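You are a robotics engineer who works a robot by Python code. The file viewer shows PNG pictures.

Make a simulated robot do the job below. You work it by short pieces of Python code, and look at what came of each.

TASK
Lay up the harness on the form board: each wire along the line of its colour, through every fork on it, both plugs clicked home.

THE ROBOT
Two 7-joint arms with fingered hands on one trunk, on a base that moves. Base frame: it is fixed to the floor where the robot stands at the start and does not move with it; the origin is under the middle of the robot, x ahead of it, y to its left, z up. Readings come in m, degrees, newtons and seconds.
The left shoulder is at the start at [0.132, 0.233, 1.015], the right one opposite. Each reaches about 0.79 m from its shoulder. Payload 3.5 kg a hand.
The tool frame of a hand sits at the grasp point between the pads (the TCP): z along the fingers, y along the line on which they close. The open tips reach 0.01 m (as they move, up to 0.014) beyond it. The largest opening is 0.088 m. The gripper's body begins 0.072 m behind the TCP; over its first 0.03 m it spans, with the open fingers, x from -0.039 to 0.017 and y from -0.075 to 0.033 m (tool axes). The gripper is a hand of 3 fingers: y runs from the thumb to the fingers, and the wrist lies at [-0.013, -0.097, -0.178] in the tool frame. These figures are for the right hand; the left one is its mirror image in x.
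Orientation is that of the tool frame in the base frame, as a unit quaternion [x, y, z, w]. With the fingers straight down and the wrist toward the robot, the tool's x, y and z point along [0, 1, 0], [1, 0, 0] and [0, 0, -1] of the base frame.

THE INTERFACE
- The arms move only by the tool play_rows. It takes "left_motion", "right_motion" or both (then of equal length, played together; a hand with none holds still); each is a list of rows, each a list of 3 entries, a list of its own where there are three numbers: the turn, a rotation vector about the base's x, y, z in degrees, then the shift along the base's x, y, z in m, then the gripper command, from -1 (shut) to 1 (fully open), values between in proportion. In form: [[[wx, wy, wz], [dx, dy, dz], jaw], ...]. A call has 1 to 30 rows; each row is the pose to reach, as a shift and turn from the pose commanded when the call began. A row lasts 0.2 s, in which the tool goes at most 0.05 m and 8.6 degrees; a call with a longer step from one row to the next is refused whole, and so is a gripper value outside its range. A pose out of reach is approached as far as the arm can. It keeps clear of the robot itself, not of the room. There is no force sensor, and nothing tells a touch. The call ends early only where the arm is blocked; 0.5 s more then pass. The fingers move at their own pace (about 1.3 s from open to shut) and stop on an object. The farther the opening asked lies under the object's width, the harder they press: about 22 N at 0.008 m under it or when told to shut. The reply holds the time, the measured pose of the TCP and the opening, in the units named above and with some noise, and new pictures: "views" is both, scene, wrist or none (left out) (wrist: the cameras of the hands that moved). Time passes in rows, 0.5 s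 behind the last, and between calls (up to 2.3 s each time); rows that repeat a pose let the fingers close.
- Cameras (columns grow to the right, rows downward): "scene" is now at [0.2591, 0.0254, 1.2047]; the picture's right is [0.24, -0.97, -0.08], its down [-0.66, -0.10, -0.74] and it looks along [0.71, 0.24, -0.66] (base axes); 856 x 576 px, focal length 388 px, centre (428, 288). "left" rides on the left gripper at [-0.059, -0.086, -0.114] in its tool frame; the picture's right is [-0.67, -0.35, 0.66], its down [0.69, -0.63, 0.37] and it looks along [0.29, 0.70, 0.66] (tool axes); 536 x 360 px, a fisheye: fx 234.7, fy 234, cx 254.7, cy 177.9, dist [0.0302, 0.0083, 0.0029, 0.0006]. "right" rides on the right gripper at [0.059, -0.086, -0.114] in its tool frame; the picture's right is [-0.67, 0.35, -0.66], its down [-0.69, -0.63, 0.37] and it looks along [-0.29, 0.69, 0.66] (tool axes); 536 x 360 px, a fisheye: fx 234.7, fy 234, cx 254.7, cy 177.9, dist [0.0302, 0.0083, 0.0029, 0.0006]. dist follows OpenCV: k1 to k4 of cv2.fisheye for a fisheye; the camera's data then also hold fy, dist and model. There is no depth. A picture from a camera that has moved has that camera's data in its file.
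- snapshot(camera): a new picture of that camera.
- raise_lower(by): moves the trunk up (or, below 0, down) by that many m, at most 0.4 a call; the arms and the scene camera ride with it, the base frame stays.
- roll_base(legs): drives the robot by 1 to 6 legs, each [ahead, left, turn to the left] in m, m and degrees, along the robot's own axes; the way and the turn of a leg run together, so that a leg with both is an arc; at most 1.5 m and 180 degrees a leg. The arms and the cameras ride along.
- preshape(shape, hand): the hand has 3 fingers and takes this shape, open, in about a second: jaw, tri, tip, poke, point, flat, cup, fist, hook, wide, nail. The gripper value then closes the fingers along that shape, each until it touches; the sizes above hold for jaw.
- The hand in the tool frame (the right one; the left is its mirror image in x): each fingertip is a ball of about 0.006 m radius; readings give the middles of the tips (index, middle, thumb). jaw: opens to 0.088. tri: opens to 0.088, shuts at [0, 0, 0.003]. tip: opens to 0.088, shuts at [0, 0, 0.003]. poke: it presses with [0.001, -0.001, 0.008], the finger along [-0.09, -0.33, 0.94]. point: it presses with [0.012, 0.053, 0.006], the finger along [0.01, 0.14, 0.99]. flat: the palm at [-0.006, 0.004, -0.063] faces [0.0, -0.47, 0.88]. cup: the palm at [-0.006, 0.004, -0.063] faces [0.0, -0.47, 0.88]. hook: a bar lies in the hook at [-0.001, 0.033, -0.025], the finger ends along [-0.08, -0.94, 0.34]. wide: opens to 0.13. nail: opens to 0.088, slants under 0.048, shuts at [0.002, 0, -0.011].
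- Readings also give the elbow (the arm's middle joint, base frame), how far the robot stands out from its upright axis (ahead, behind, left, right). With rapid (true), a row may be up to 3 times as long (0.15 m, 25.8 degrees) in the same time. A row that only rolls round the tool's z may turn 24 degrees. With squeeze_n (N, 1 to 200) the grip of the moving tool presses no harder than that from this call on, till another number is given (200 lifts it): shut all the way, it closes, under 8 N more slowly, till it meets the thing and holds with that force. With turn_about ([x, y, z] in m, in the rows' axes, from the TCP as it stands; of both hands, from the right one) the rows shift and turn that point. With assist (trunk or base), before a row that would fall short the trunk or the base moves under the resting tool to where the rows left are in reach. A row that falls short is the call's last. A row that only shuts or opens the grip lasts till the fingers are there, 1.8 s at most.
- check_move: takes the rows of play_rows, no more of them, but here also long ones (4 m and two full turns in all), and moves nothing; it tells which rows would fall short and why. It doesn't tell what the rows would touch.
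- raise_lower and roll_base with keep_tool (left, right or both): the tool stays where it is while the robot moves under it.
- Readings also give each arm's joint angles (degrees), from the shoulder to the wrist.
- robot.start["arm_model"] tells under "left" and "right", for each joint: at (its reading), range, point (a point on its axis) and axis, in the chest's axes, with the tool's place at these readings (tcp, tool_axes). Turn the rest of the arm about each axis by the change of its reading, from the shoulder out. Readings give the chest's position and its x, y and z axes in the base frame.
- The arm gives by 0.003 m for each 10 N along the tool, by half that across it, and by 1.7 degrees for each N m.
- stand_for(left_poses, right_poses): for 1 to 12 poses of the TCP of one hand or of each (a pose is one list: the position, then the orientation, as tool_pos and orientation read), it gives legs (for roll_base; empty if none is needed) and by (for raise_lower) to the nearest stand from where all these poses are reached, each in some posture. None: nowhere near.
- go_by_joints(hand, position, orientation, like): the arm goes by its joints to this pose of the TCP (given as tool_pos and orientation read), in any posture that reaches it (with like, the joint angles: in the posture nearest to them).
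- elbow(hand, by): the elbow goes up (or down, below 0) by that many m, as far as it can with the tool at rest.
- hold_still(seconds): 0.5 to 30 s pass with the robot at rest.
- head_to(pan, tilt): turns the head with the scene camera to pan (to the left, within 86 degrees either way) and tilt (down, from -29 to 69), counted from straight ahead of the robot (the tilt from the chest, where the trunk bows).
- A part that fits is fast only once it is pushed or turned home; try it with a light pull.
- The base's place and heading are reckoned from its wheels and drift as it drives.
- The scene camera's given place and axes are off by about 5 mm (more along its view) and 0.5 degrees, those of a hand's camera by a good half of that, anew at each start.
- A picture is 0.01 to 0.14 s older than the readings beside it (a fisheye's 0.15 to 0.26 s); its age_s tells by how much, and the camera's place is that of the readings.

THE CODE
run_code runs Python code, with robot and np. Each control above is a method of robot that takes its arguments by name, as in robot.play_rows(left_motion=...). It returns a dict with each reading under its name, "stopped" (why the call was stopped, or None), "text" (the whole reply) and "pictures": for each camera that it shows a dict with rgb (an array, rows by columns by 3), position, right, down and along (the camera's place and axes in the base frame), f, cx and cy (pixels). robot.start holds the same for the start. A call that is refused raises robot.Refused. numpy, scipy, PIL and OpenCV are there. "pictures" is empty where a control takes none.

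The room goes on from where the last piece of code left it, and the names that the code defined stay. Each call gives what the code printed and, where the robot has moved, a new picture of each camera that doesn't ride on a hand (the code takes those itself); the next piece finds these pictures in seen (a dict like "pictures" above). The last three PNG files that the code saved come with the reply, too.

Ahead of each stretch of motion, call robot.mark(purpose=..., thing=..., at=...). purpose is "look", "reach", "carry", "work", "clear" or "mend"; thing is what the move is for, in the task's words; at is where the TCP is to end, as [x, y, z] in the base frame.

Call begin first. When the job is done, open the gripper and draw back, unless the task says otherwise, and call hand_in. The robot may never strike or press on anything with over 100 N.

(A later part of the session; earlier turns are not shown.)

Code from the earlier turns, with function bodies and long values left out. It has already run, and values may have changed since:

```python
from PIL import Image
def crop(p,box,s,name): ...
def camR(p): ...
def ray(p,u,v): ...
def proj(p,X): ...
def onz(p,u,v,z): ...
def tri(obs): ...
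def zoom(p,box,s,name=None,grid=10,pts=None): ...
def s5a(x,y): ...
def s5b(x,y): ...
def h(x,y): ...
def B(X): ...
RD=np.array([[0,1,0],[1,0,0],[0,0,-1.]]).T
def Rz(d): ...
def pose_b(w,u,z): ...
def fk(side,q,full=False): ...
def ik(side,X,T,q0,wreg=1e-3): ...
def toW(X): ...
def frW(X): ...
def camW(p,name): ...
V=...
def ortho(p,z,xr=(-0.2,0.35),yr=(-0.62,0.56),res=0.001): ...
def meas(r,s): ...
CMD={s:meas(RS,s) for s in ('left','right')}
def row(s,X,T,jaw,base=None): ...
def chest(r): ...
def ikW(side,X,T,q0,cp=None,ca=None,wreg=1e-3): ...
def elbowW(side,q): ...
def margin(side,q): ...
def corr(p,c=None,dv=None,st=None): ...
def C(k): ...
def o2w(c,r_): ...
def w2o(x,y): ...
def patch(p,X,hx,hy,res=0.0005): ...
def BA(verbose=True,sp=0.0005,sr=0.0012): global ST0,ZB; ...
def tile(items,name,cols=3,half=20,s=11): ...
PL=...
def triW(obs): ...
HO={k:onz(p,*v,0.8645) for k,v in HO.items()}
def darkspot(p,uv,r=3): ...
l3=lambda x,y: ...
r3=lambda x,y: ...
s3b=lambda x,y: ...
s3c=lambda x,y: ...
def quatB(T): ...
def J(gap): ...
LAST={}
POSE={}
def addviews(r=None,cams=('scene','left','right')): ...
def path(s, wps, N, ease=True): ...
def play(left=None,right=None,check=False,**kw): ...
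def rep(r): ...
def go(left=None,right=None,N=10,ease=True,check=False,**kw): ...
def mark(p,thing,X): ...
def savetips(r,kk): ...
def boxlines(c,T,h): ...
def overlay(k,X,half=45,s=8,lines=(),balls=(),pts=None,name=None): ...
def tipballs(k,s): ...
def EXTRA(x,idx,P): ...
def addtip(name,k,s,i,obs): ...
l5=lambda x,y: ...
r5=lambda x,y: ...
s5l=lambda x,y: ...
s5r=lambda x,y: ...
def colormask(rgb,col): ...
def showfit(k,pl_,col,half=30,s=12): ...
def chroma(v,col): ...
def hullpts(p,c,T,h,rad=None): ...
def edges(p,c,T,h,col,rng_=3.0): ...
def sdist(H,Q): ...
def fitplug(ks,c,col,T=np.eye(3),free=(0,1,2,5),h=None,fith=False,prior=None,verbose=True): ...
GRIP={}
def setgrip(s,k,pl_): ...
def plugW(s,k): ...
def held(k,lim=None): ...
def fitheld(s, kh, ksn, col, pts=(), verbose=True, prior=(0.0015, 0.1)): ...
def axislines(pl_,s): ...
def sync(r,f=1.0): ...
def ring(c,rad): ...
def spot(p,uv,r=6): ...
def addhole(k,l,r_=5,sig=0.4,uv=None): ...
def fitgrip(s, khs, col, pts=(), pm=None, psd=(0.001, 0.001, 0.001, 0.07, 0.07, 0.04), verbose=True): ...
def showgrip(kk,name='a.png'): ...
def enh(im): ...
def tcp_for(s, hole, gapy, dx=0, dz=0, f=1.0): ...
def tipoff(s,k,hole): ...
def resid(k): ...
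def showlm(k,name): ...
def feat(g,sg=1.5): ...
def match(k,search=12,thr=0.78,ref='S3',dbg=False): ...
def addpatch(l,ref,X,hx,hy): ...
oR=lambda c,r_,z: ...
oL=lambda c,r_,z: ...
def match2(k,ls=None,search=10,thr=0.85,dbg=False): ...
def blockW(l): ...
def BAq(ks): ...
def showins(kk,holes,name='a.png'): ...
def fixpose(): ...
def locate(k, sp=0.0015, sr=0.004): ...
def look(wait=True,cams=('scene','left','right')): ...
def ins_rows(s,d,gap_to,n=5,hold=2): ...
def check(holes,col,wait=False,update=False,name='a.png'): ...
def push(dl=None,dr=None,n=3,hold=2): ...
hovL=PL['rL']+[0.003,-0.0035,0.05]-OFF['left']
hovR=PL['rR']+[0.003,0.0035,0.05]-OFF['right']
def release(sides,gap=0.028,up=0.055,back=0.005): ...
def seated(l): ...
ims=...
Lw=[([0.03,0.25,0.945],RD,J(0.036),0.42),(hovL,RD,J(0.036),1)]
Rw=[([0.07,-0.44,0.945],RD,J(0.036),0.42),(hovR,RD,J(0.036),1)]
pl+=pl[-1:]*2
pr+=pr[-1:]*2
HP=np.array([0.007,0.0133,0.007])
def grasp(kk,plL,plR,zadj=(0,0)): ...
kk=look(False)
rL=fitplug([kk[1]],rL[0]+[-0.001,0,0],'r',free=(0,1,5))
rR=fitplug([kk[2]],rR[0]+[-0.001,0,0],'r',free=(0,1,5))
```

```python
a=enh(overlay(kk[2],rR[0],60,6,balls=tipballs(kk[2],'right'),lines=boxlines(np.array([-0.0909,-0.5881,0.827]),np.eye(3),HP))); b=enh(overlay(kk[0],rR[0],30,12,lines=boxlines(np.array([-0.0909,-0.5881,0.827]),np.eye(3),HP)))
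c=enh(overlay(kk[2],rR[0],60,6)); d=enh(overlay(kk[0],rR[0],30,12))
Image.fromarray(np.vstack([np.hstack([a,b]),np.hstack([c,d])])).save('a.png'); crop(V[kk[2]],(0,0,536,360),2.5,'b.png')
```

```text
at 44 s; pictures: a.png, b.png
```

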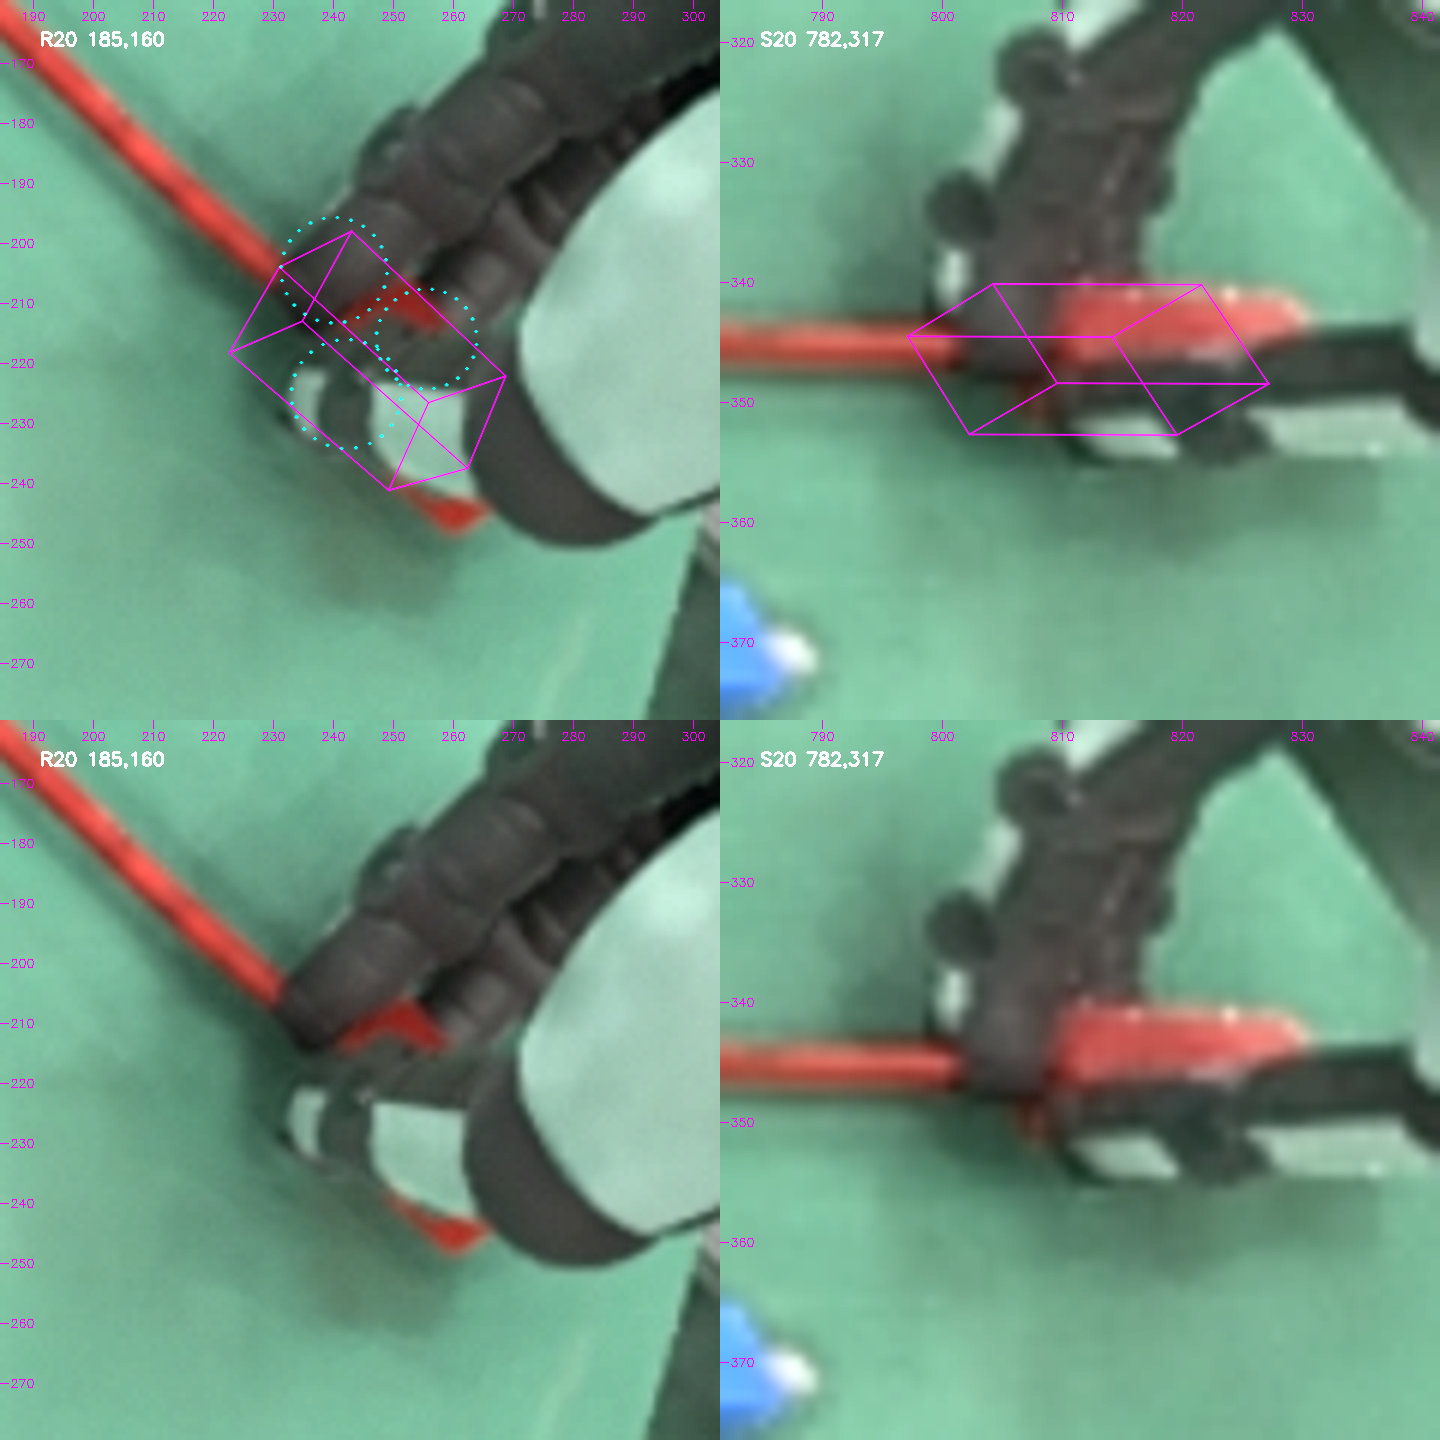

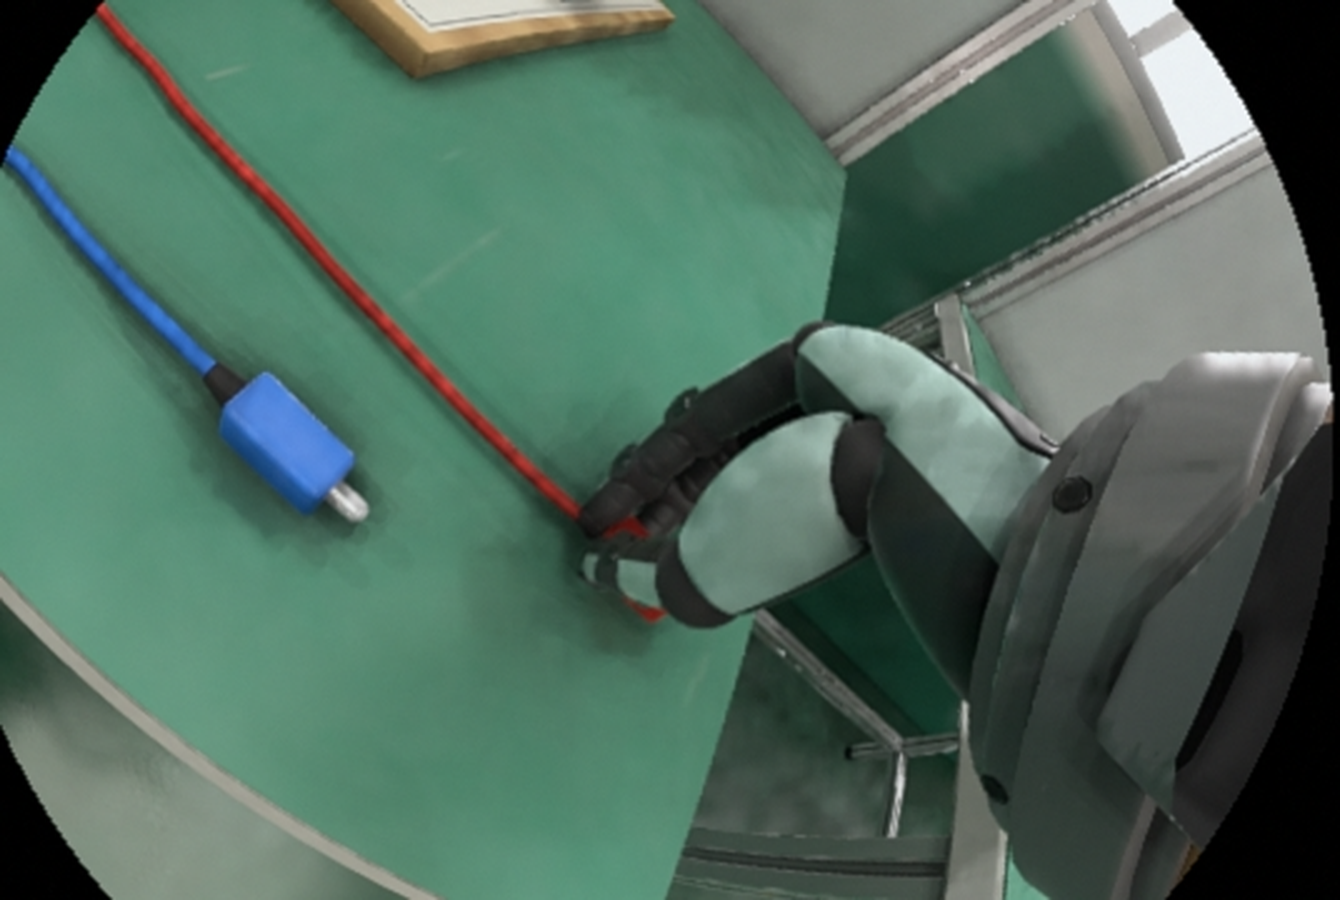

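```python
mark('mend','red wire, holder plug',CMD['right'][0]+[0,-0.006,0])
X0=CMD['right'][0]; r=play(right=[(X0,RD,J(0.032)),(X0+[0,-0.003,0.002],RD,J(0.032)),(X0+[0,-0.005,0.002],RD,J(0.032)),(X0+[0,-0.005,0.002],RD,J(0.032))]); print(r['right_fingertips'])
kk=look(False); V[kk[2]]['pin']=-1; V[kk[2]]['ok']=lambda q,nn: q[1]<228
c0=np.array([-0.091,-0.594,0.827])
a=enh(overlay(kk[2],c0,45,8,balls=tipballs(kk[2],'right'),lines=boxlines(c0,np.eye(3),HP))); b=enh(overlay(kk[0],c0,30,12,lines=boxlines(c0,np.eye(3),HP)))
Image.fromarray(np.hstack([a,b])).save('a.png')
```

```text
t 45.6 stopped: None chest [-0.4917 -0.0006  1.1501]
  left [-0.0741  0.147   0.8322] err mm [0.9 2.4 1.3] deg [ 0.09  0.07 -0.04] gap 0.0096 q [66, 58, -82, 128, 54, -93, 123]
  right [-0.0916 -0.5901  0.8331] err mm [-0.8 -1.3 -2.3] deg [ 0.23 -0.12 -0.11] gap 0.0333 q [10, 100, -40, 87, 128, -19, -20]
[[0.005, 0.0222, 0.0029], [-0.0095, 0.0218, 0.0028], [-0.0001, -0.0231, 0.0022]]
S21 40 dv [ 0.1 -0.3  0.3] [-0.01  0.03  0.01] rms 0.24
L21 6 dv [ 0.1 -0.8  0.4] [0.01 0.01 0.09] rms 0.15
R21 no landmarks
  L21 seen TCP [-0.0762  0.1448  0.8313] vs reading [-2.2 -2.2 -0.9] vs cmd [-1.3  0.1  0.4] [ 0.07 -0.   -0.05]
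  R21 seen TCP [-0.0909 -0.5886  0.834 ] vs reading [0.6 1.5 0.9] vs cmd [-0.2  0.2 -1.4] [ 0.36  0.04 -0.24]
at 46 s; pictures: scene, a.png
```

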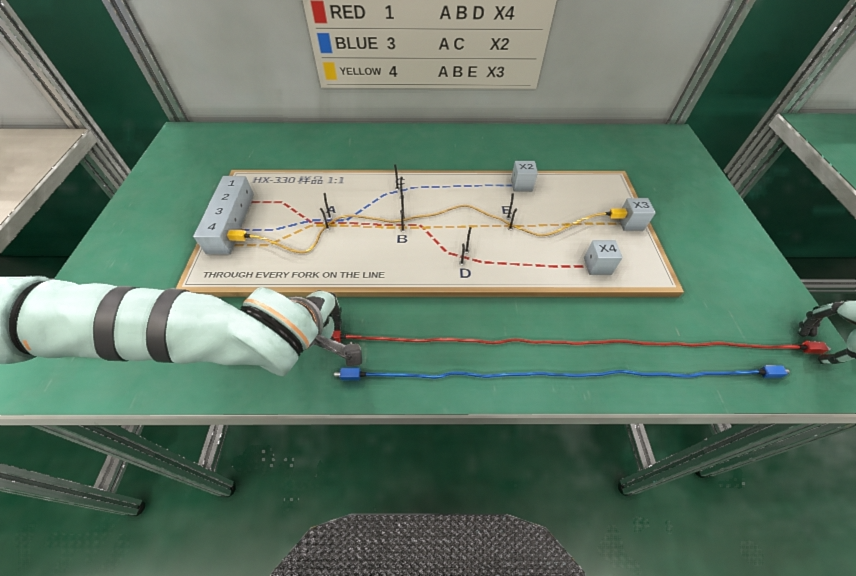

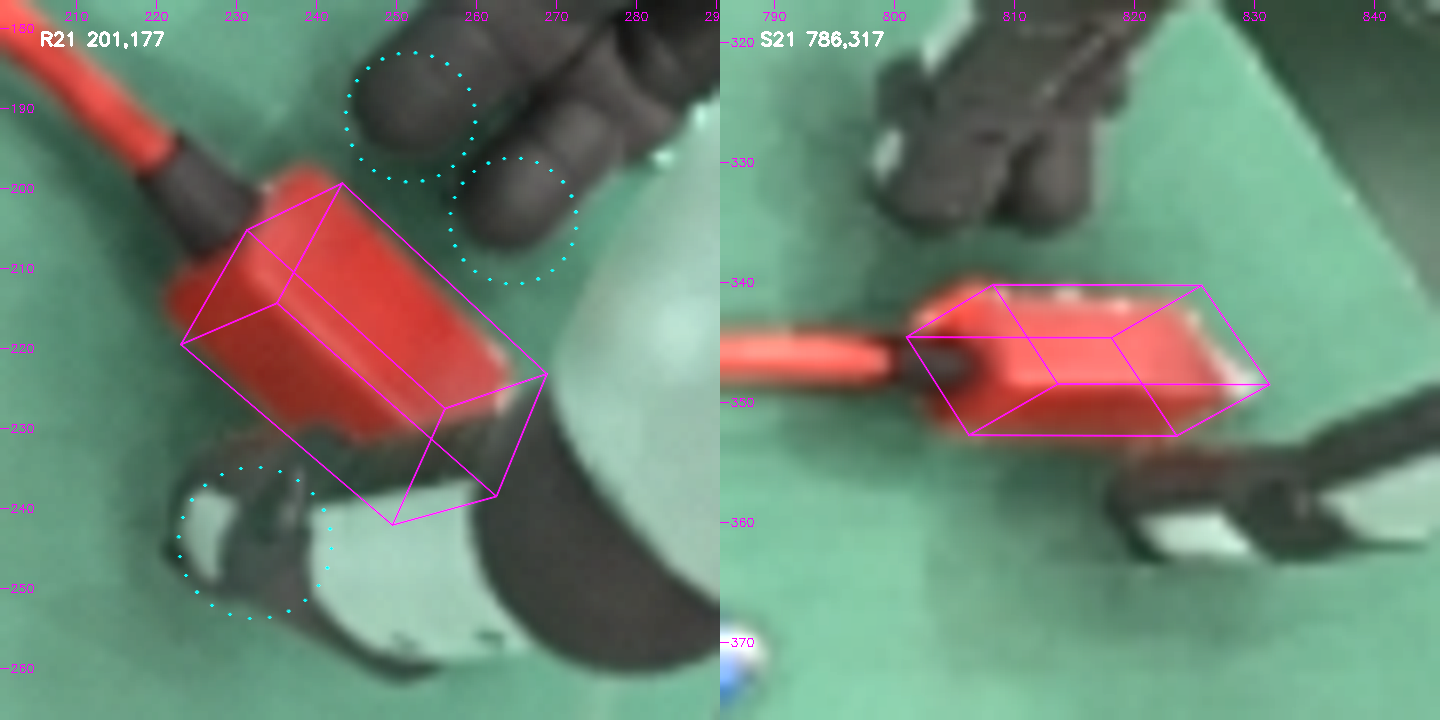

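```python
rR=fitplug([kk[2]],[-0.090,-0.590,0.827],'r',T=Rz(-4),free=(0,1,5)); fitplug([kk[2]],rR[0],'r',T=rR[1],free=(0,1,2,5)); fitplug([kk[0]],rR[0],'r',free=(0,1,5))
g=CMD['right'][0]+(rR[0]+[0.0015,0.0022,0.0036]-POSE[kk[2]][0]); print(g-CMD['right'][0])
T=Rz(-2)@RD
r=play(right=[(g+[0,0,0.001],T,J(0.032)),(g,T,J(0.032)),(g,T,J(0.032))]); 
kk=look(False); V[kk[2]]['pin']=-1; V[kk[2]]['ok']=lambda q,nn: q[1]<228
rR=fitplug([kk[2]],rR[0],'r',T=rR[1],free=(0,1,5)); print('plug - TCP',np.round((rR[0]-POSE[kk[2]][0])*1000,1)); fitplug([kk[2]],rR[0],'r',T=rR[1],free=(0,1,2,5))
a=enh(overlay(kk[2],rR[0],45,8,balls=tipballs(kk[2],'right'),lines=boxlines(*rR))); b=enh(overlay(kk[0],rR[0],30,12,lines=boxlines(*rR),balls=tipballs(kk[2],'right')))
Image.fromarray(np.hstack([a,b])).save('a.png')
```

```text
['R21'] [101] c [-0.0912 -0.5904  0.827 ] rot [ 0.   0.  -2.9] h [0.007  0.0133 0.007 ] rms 0.25
['R21'] [102] c [-0.0931 -0.5895  0.8295] rot [ 0.   0.  -3.8] h [0.007  0.0133 0.007 ] rms 0.29
['S21'] [65] c [-0.0915 -0.5902  0.827 ] rot [ 0.   0.  -5.3] h [0.007  0.0133 0.007 ] rms 0.33
[ 0.0013  0.0004 -0.0034]
t 46.3 stopped: None chest [-0.4917 -0.0005  1.1502]
  left [-0.0741  0.147   0.8322] err mm [0.9 2.4 1.3] deg [ 0.09  0.07 -0.04] gap 0.0096 q [66, 58, -82, 128, 54, -93, 123]
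  right [-0.0905 -0.5885  0.8298] err mm [-1.  -0.1 -2.2] deg [-0.29  0.22 -0.08] gap 0.0333 q [13, 100, -44, 88, 121, -18, -12]
S22 40 dv [ 0.1 -0.3  0.3] [-0.    0.03  0.01] rms 0.24
L22 6 dv [ 0.2 -0.7  0.4] [-0.    0.01  0.09] rms 0.14
R22 no landmarks
  L22 seen TCP [-0.0762  0.1449  0.8313] vs reading [-2.1 -2.1 -0.9] vs cmd [-1.2  0.2  0.4] [ 0.07 -0.   -0.05]
  R22 seen TCP [-0.091  -0.5904  0.8302] vs reading [-0.5 -1.9  0.4] vs cmd [-1.5 -2.  -1.7] [-0.16  0.12 -0.15]
['R22'] [105] c [-0.0928 -0.5915  0.827 ] rot [ 0.  0. -4.] h [0.007  0.0133 0.007 ] rms 0.31
plug - TCP [-1.8 -1.1 -3.2]
['R22'] [104] c [-0.0945 -0.5905  0.8291] rot [ 0.   0.  -4.8] h [0.007  0.0133 0.007 ] rms 0.19
at 46 s; pictures: scene, a.png
```

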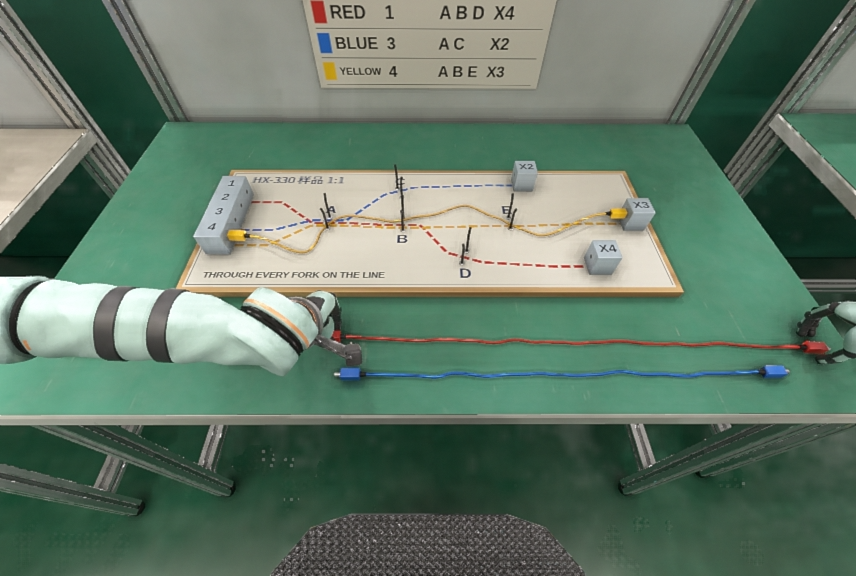

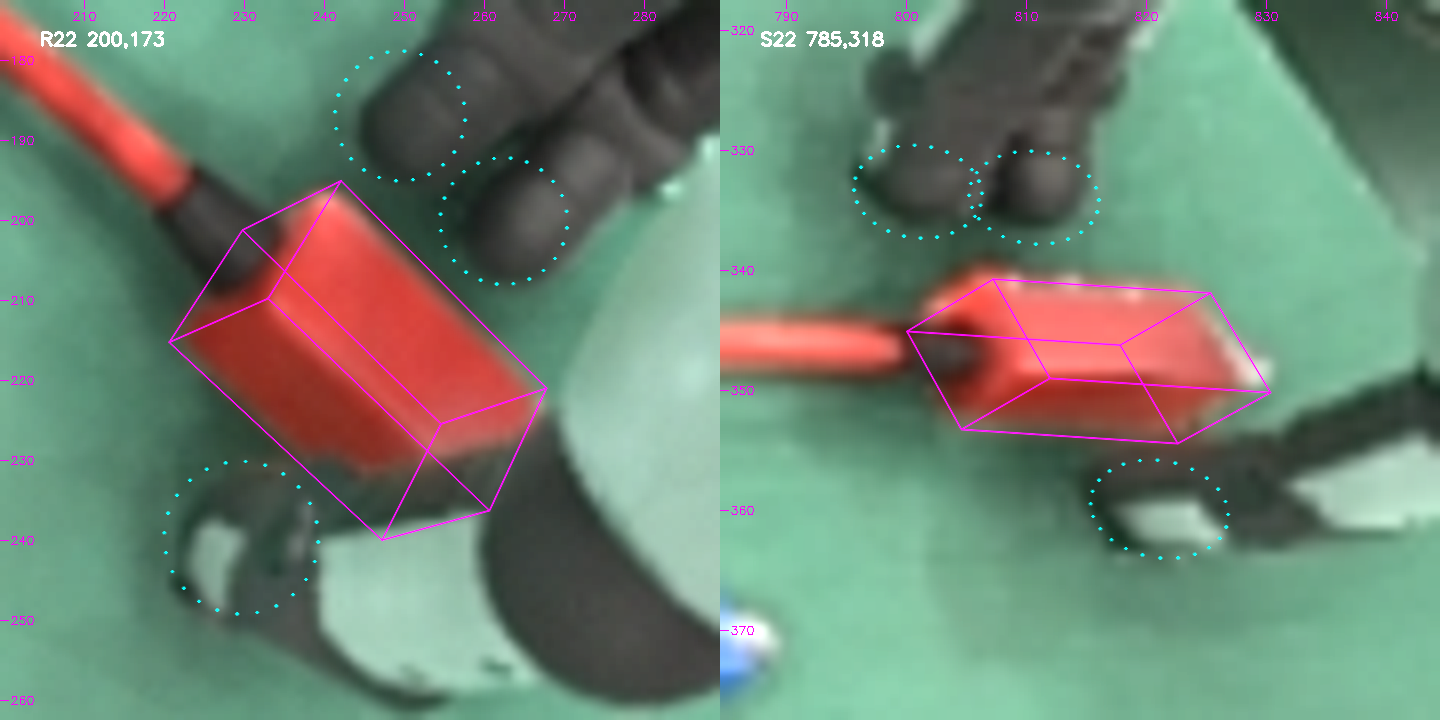

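```python
g=CMD['right'][0]+[0,0.0012,0.0002]; T=CMD['right'][1]
r=play(right=[(g,T,J(0.028)),(g,T,-1),(g,T,-1),(g,T,-1)]); print(r['left_fingertips'],r['right_fingertips']); kk=look(False)
held(kk[1],229); held(kk[2],216)
rL=fitplug([kk[1]],rL[0],'r',free=(0,1,5)); rR=fitplug([kk[2]],rR[0],'r',T=Rz(-2),free=(0,1,5))
setgrip('left',kk[1],rL); setgrip('right',kk[2],rR)
Image.fromarray(np.hstack([enh(showfit(kk[1],rL,'r')),enh(showfit(kk[2],rR,'r'))])).save('a.png')
```

```text
t 48.6 stopped: None chest [-0.4917 -0.0005  1.1501]
  left [-0.074   0.1471  0.8322] err mm [0.9 2.5 1.3] deg [ 0.09  0.07 -0.04] gap 0.0093 q [66, 58, -82, 128, 54, -93, 123]
  right [-0.0895 -0.5868  0.8309] err mm [-0.1  0.4 -1.3] deg [-0.29  0.22 -0.08] gap 0.0078 q [13, 100, -44, 88, 120, -17, -11]
[[-0.001, 0.0102, 0.0017], [0.0101, 0.0072, 0.002], [-0.0017, -0.0099, 0.0021]] [[0.0085, 0.0045, 0.0015], [-0.011, 0.0101, 0.0031], [-0.0015, -0.0123, 0.0014]]
S23 40 dv [ 0.1 -0.2  0.3] [-0.01  0.03  0.01] rms 0.25
L23 6 dv [ 0.1 -0.6  0.4] [0.   0.01 0.09] rms 0.14
R23 no landmarks
  L23 seen TCP [-0.0762  0.1448  0.8313] vs reading [-2.2 -2.2 -0.9] vs cmd [-1.3  0.2  0.4] [ 0.06 -0.   -0.06]
  R23 seen TCP [-0.0901 -0.5875  0.8306] vs reading [-0.5 -0.7 -0.3] vs cmd [-0.6 -0.3 -1.6] [-0.08  0.18 -0.02]
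['L23'] [69] c [-0.0765  0.1477  0.827 ] rot [ 0.  0. 16.] h [0.007  0.0133 0.007 ] rms 0.19
['R23'] [71] c [-0.0894 -0.5895  0.827 ] rot [ 0.   0.  -0.2] h [0.007  0.0133 0.007 ] rms 0.28
left [ 0.0028 -0.0003  0.0043]
right [-0.002   0.0007  0.0036]
at 49 s; pictures: scene, a.png
```

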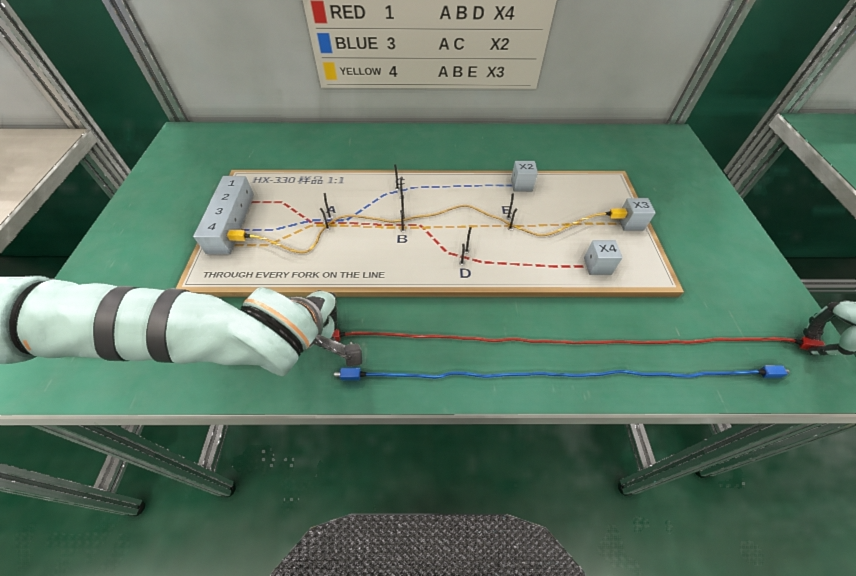

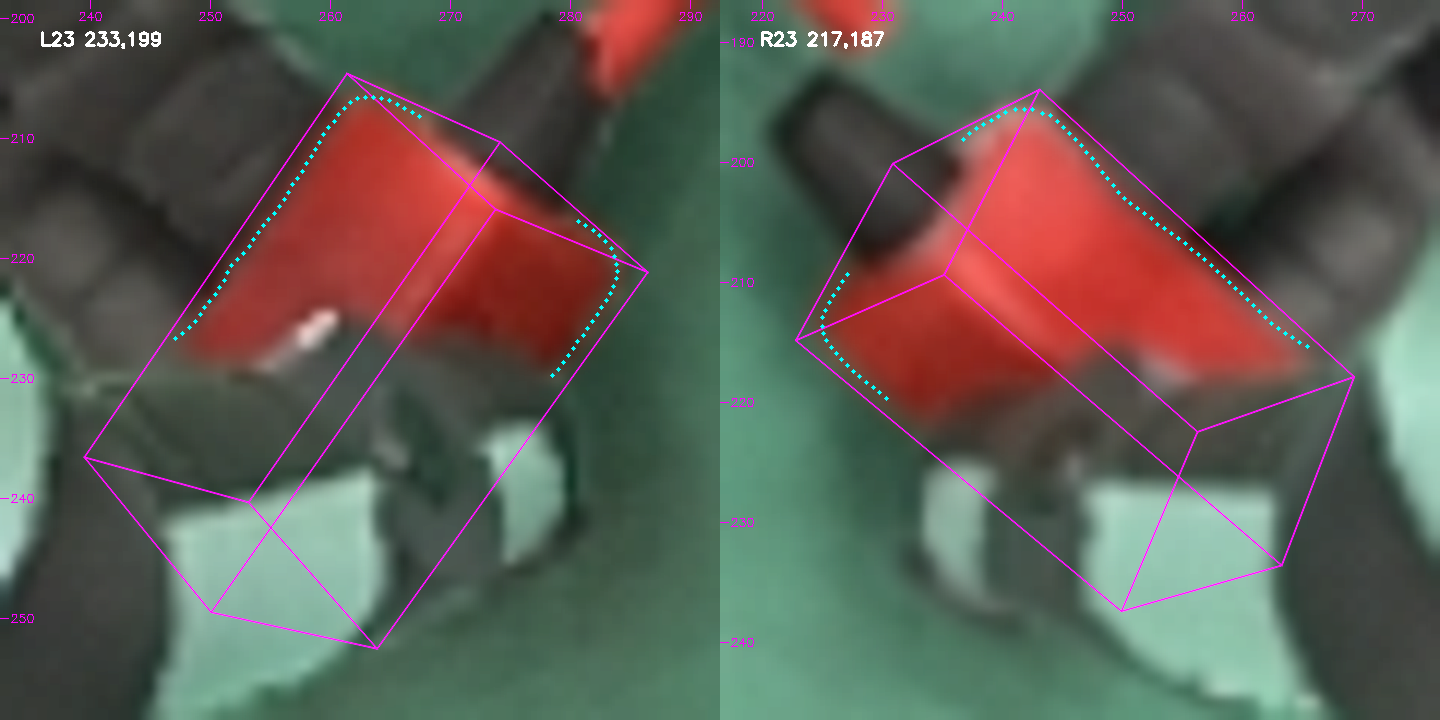

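```python
k23=kk; kk=look(True); r=LAST['r']; print(r['left_fingertips'],r['right_fingertips'])
ims=[enh(zoom(V[k],(220,180,300,260),6)) for k in ('L21',k23[1],kk[1])]; ims2=[enh(zoom(V[k],(205,170,285,250),6)) for k in ('R22',k23[2],kk[2])]
Image.fromarray(np.vstack([np.hstack(ims),np.hstack(ims2)])).save('a.png')
```

```text
t 50.1 stopped: None chest [-0.4917 -0.0003  1.1502]
  left [-0.074   0.147   0.8323] err mm [1.  2.3 1.4] deg [ 0.09  0.07 -0.04] gap 0.0093 q [66, 58, -82, 128, 54, -93, 123]
  right [-0.0895 -0.5865  0.8311] err mm [ 0.   0.7 -1.1] deg [-0.13  0.19 -0.08] gap 0.0073 q [13, 100, -44, 88, 120, -17, -11]
S24 40 dv [ 0.  -0.2  0.3] [-0.01  0.02  0.01] rms 0.25
L24 6 dv [ 0.2 -0.7  0.5] [-0.   -0.01  0.08] rms 0.14
R24 no landmarks
  L24 seen TCP [-0.0761  0.1448  0.8313] vs reading [-2.1 -2.1 -1. ] vs cmd [-1.1  0.2  0.5] [ 0.07 -0.02 -0.05]
  R24 seen TCP [-0.09   -0.5877  0.8309] vs reading [-0.5 -1.2 -0.2] vs cmd [-0.5 -0.5 -1.2] [-0.09  0.15 -0.05]
[[-0.0036, 0.0073, 0.0018], [0.0082, 0.0127, 0.0031], [0.0027, -0.0102, 0.0023]] [[0.0013, 0.0087, 0.0036], [-0.0085, 0.0081, 0.0027], [0.0015, -0.0093, 0.0011]]
at 50 s; pictures: scene, a.png
```

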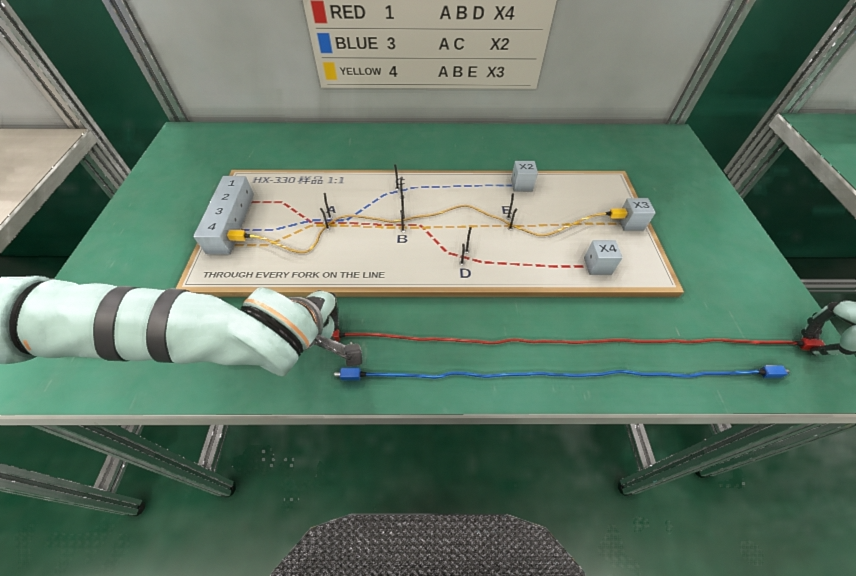

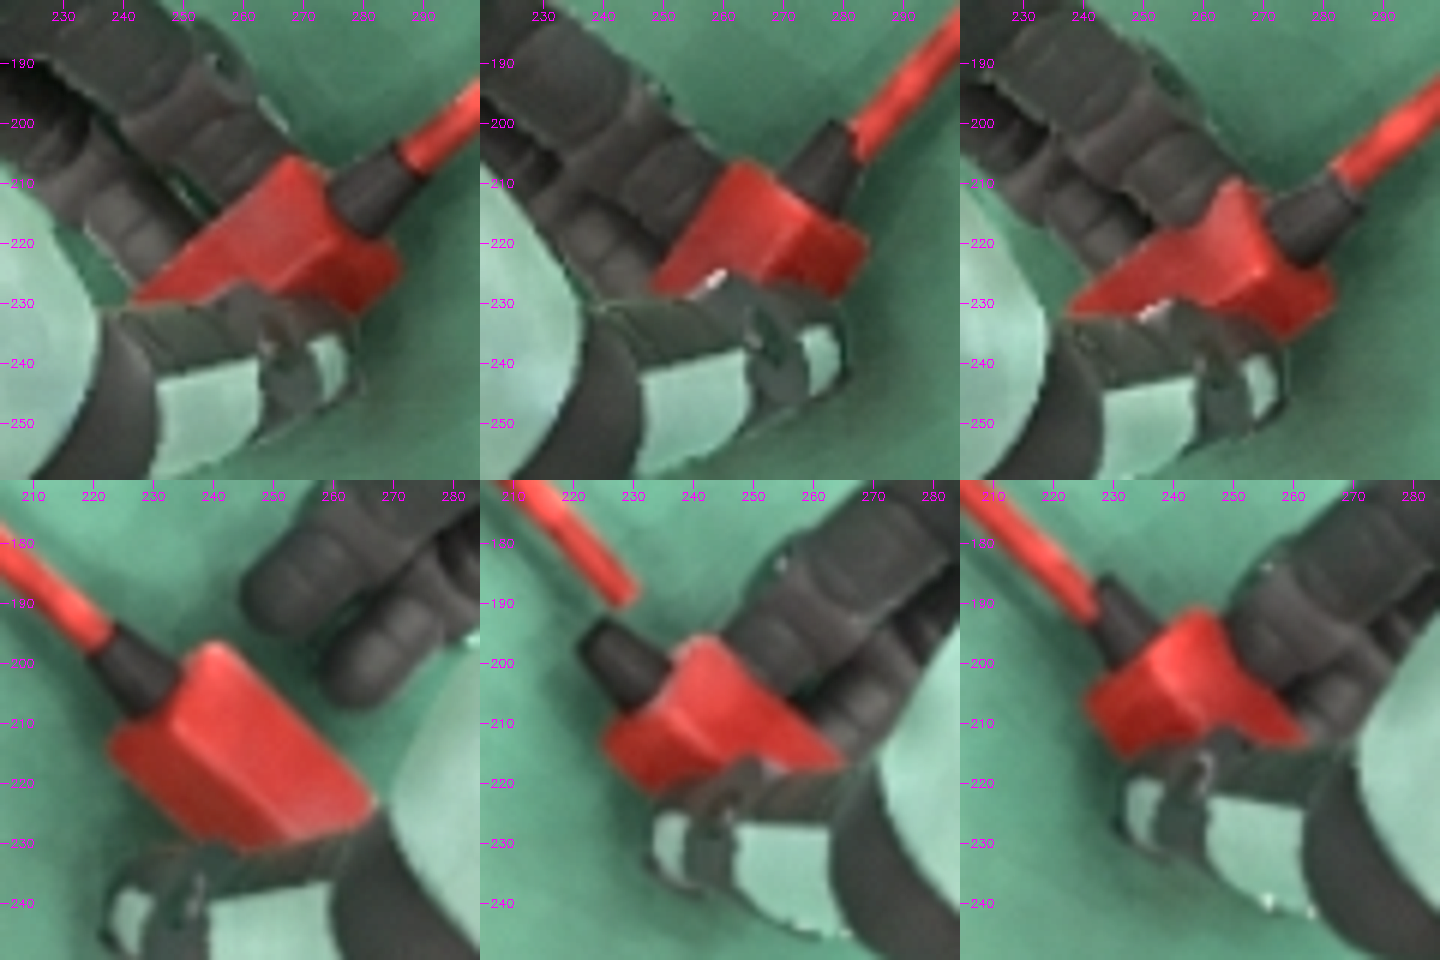

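```python
mark('carry','red wire',CMD['left'][0]+[0.01,0,0.06])
pl=path('left',[(CMD['left'][0]+[0.002,-0.006,0.02],RD,-1),(CMD['left'][0]+[0.012,0.0,0.06],RD,-1)],5); pr=path('right',[(CMD['right'][0]+[0.002,0.004,0.02],RD,-1),(CMD['right'][0]+[0.012,0.016,0.06],RD,-1)],5)
r=play(pl+pl[-1:],pr+pr[-1:],squeeze_n=10); print(r['left_fingertips'],r['right_fingertips']); k1=look(False)
kk=look(True); r=LAST['r']; print(r['left_fingertips'],r['right_fingertips'])
ims=[enh(zoom(V[k],(220,180,300,260),8)) for k in (k1[1],kk[1])]; ims2=[enh(zoom(V[k],(205,170,285,250),8)) for k in (k1[2],kk[2])]
Image.fromarray(np.vstack([np.hstack(ims),np.hstack(ims2)])).save('a.png')
```

```text
t 52.1 stopped: None chest [-0.4926 -0.0007  1.1533]
  left [-0.0643  0.1455  0.891 ] err mm [-1.3  0.9  0.1] deg [ 0.09  0.07 -0.04] gap 0.0109 q [73, 62, -78, 131, 66, -95, 122]
  right [-0.078  -0.5712  0.8913] err mm [-0.5  0.  -0.9] deg [-0.04  0.25 -0.11] gap 0.0102 q [15, 108, -41, 93, 124, -23, -7]
[[-0.0046, 0.0093, 0.001], [0.0088, 0.0111, 0.0029], [-0.0008, -0.0108, 0.002]] [[0.0045, 0.0067, 0.0017], [-0.0092, 0.009, 0.0032], [-0.0009, -0.011, 0.0023]]
S25 34 dv [ 0.  -0.1  0.3] [-0.01  0.02 -0.01] rms 0.25
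L25 8 dv [-1.  -0.8 -0.2] [-0.04 -0.03  0.01] rms 0.16
R25 1 dv [ 0.2 -0.7 -0.1] [-0.04 -0.   -0.11] rms 0.1
  L25 seen TCP [-0.0639  0.1439  0.8908] vs reading [ 0.4 -1.6 -0.2] vs cmd [-0.9 -0.7 -0. ] [ 0.06  0.04 -0.08]
  R25 seen TCP [-0.078  -0.5712  0.8918] vs reading [0.  0.  0.5] vs cmd [-0.5  0.  -0.4] [-0.07  0.36 -0.41]
t 52.8 stopped: None chest [-0.4926 -0.0006  1.1533]
  left [-0.0643  0.1456  0.8909] err mm [-1.3  1.   0. ] deg [ 0.09  0.07 -0.04] gap 0.0102 q [73, 62, -78, 131, 66, -95, 122]
  right [-0.0782 -0.5711  0.8912] err mm [-0.7  0.1 -1. ] deg [-0.04  0.25 -0.11] gap 0.01 q [15, 108, -41, 93, 124, -23, -7]
S26 34 dv [-0.  -0.   0.4] [-0.01  0.02 -0.01] rms 0.25
L26 8 dv [-1.1 -0.7 -0.1] [-0.05 -0.03  0.02] rms 0.16
R26 1 dv [ 0.2 -0.7 -0.1] [-0.04 -0.   -0.1 ] rms 0.09
  L26 seen TCP [-0.0639  0.144   0.8908] vs reading [ 0.4 -1.6 -0.1] vs cmd [-0.9 -0.6 -0.1] [ 0.07  0.04 -0.06]
  R26 seen TCP [-0.0781 -0.5712  0.8917] vs reading [ 0.1 -0.1  0.5] vs cmd [-0.6 -0.  -0.5] [-0.07  0.36 -0.4 ]
[[-0.0047, 0.0077, 0.0024], [0.0088, 0.0111, 0.0029], [-0.0008, -0.0108, 0.002]] [[0.0045, 0.0082, 0.0023], [-0.0092, 0.009, 0.0032], [0.0001, -0.0112, 0.0021]]
at 53 s; pictures: scene, a.png
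```

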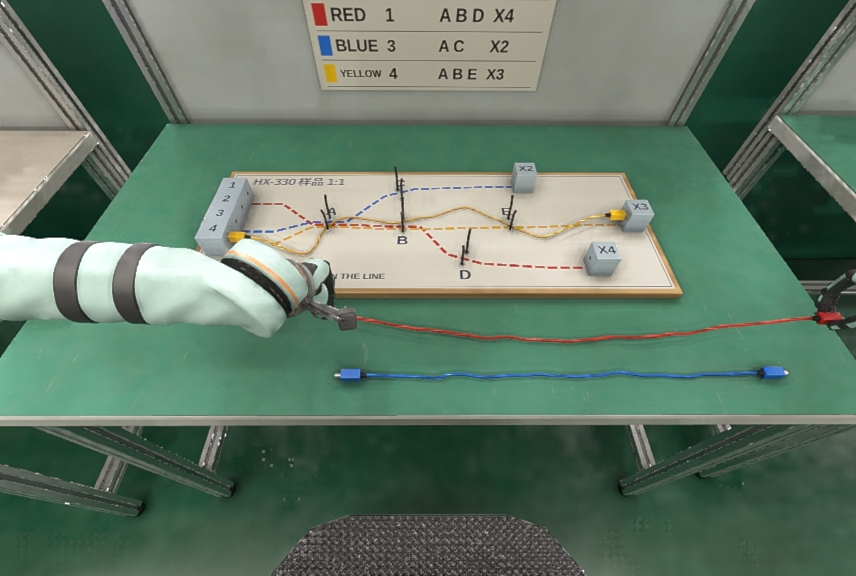

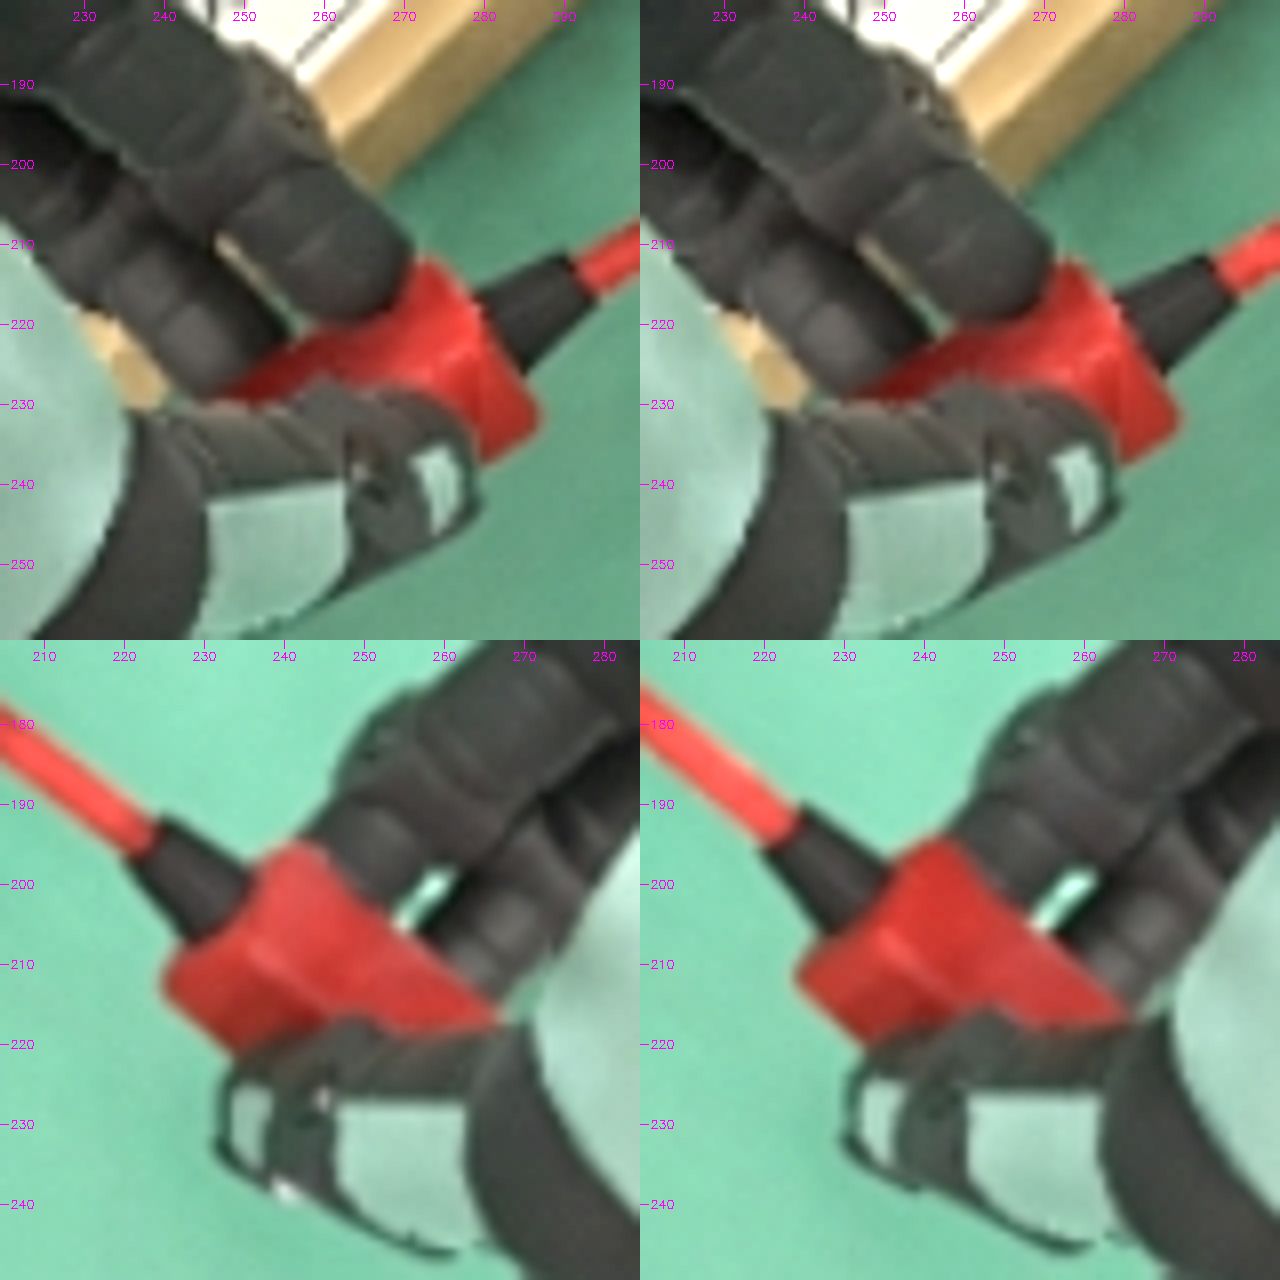

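```python
held(kk[2],214); V[kk[1]]['pin']=1; V[kk[1]]['ok']=lambda q,nn: (q[0]>271.5 and q[1]<237) or (q[0]<259 and q[1]<228)
gl=fitgrip('left',[kk[1]],'r',[],pm=([0.0,0.001,-0.007],[10,0,-4]),psd=(0.001,0.003,0.003,0.2,0.1,0.1)); gr=fitgrip('right',[kk[2]],'r',[],pm=([0.0,-0.002,-0.003],[0,0,0]),psd=(0.001,0.003,0.002,0.1,0.05,0.1))
GRIP['left']=gl; GRIP['right']=gr
Image.fromarray(np.hstack([enh(showfit(kk[1],plugW('left',kk[1]),'r')),enh(showfit(kk[2],plugW('right',kk[2]),'r'))])).save('a.png')
```

```text
left [50] c [-0.1  5.1 -9. ] rot [16.8 -2.8 -0.2] tip [-0.2 26.6 -2.5] along [] pt res []
right [70] c [ 1.8 -1.3 -4.6] rot [-4.2 -0.9 -3. ] tip [  0.6 -23.7  -2.9] along [] pt res []
at 53 s; pictures: a.png
```

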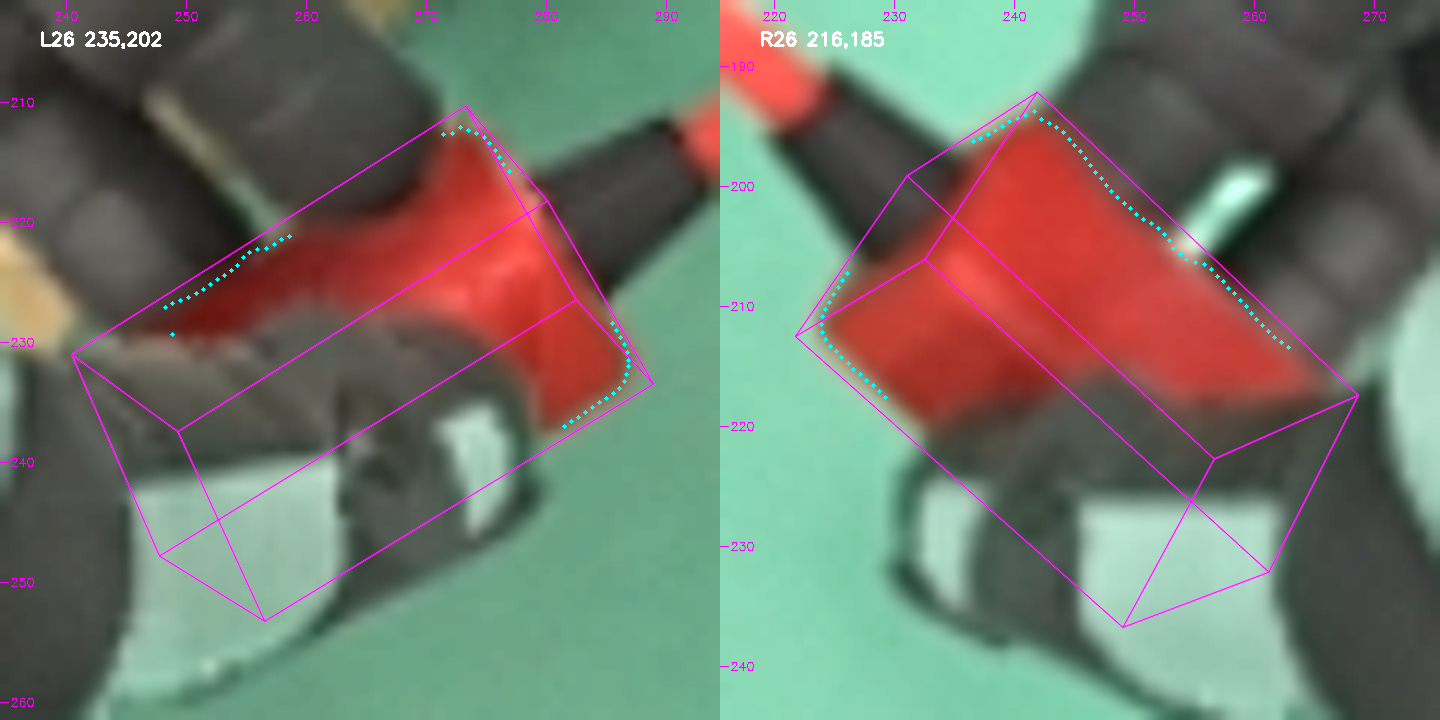

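```python
X0=CMD['left'][0]; g=np.array([X0[0],X0[1]-0.002,0.8385]); mark('mend','red wire, header plug',[g[0],g[1],0.83])
g2=np.array([g[0]+0.001,g[1]+0.001,0.830])
r=play(left=path('left',[(g,RD,-1)],4)+[(g,RD,J(0.032)),(g2+[0,0,0.003],RD,J(0.032)),(g2,RD,J(0.032)),(g2,RD,J(0.032))])
kk=look(False); V[kk[1]]['pin']=1; V[kk[1]]['ok']=lambda q,nn: q[1]<240
c0=POSE[kk[1]][0]+[0,0.003,0]; c0[2]=0.827
rL=fitplug([kk[1]],c0,'r',free=(0,1,5)); print('plug - TCP',np.round((rL[0]-POSE[kk[1]][0])*1000,1))
Image.fromarray(np.hstack([enh(overlay(kk[1],rL[0],45,8,balls=tipballs(kk[1],'left'),lines=boxlines(*rL))),enh(showfit(kk[1],rL,'r'))])).save('a.png')
```

```text
t 55.5 stopped: None chest [-0.4926 -0.0006  1.1533]
  left [-0.0626  0.1454  0.83  ] err mm [-0.6  1.8  0. ] deg [ 0.09  0.07 -0.04] gap 0.0325 q [66, 58, -81, 125, 54, -91, 120]
  right [-0.0782 -0.5711  0.8912] err mm [-0.7  0.1 -1. ] deg [-0.04  0.25 -0.11] gap 0.0101 q [15, 108, -41, 93, 124, -23, -7]
S27 39 dv [-0.  -0.1  0.3] [-0.01  0.01 -0.  ] rms 0.25
L27 5 dv [-0.9  0.1  1.2] [-0.01 -0.06  0.03] rms 0.29
R27 1 dv [ 0.2 -0.7 -0.1] [-0.04  0.01 -0.1 ] rms 0.1
  L27 seen TCP [-0.0626  0.1438  0.8308] vs reading [ 0.  -1.6  0.8] vs cmd [-0.6  0.2  0.8] [-0.01 -0.03 -0.15]
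  R27 seen TCP [-0.0781 -0.5712  0.8917] vs reading [ 0.1 -0.   0.5] vs cmd [-0.6  0.  -0.5] [-0.08  0.37 -0.4 ]
['L27'] [81] c [-0.0651  0.1528  0.827 ] rot [ 0.   0.  -0.2] h [0.007  0.0133 0.007 ] rms 0.23
plug - TCP [-2.5  9.  -3.8]
at 56 s; pictures: scene, a.png
```

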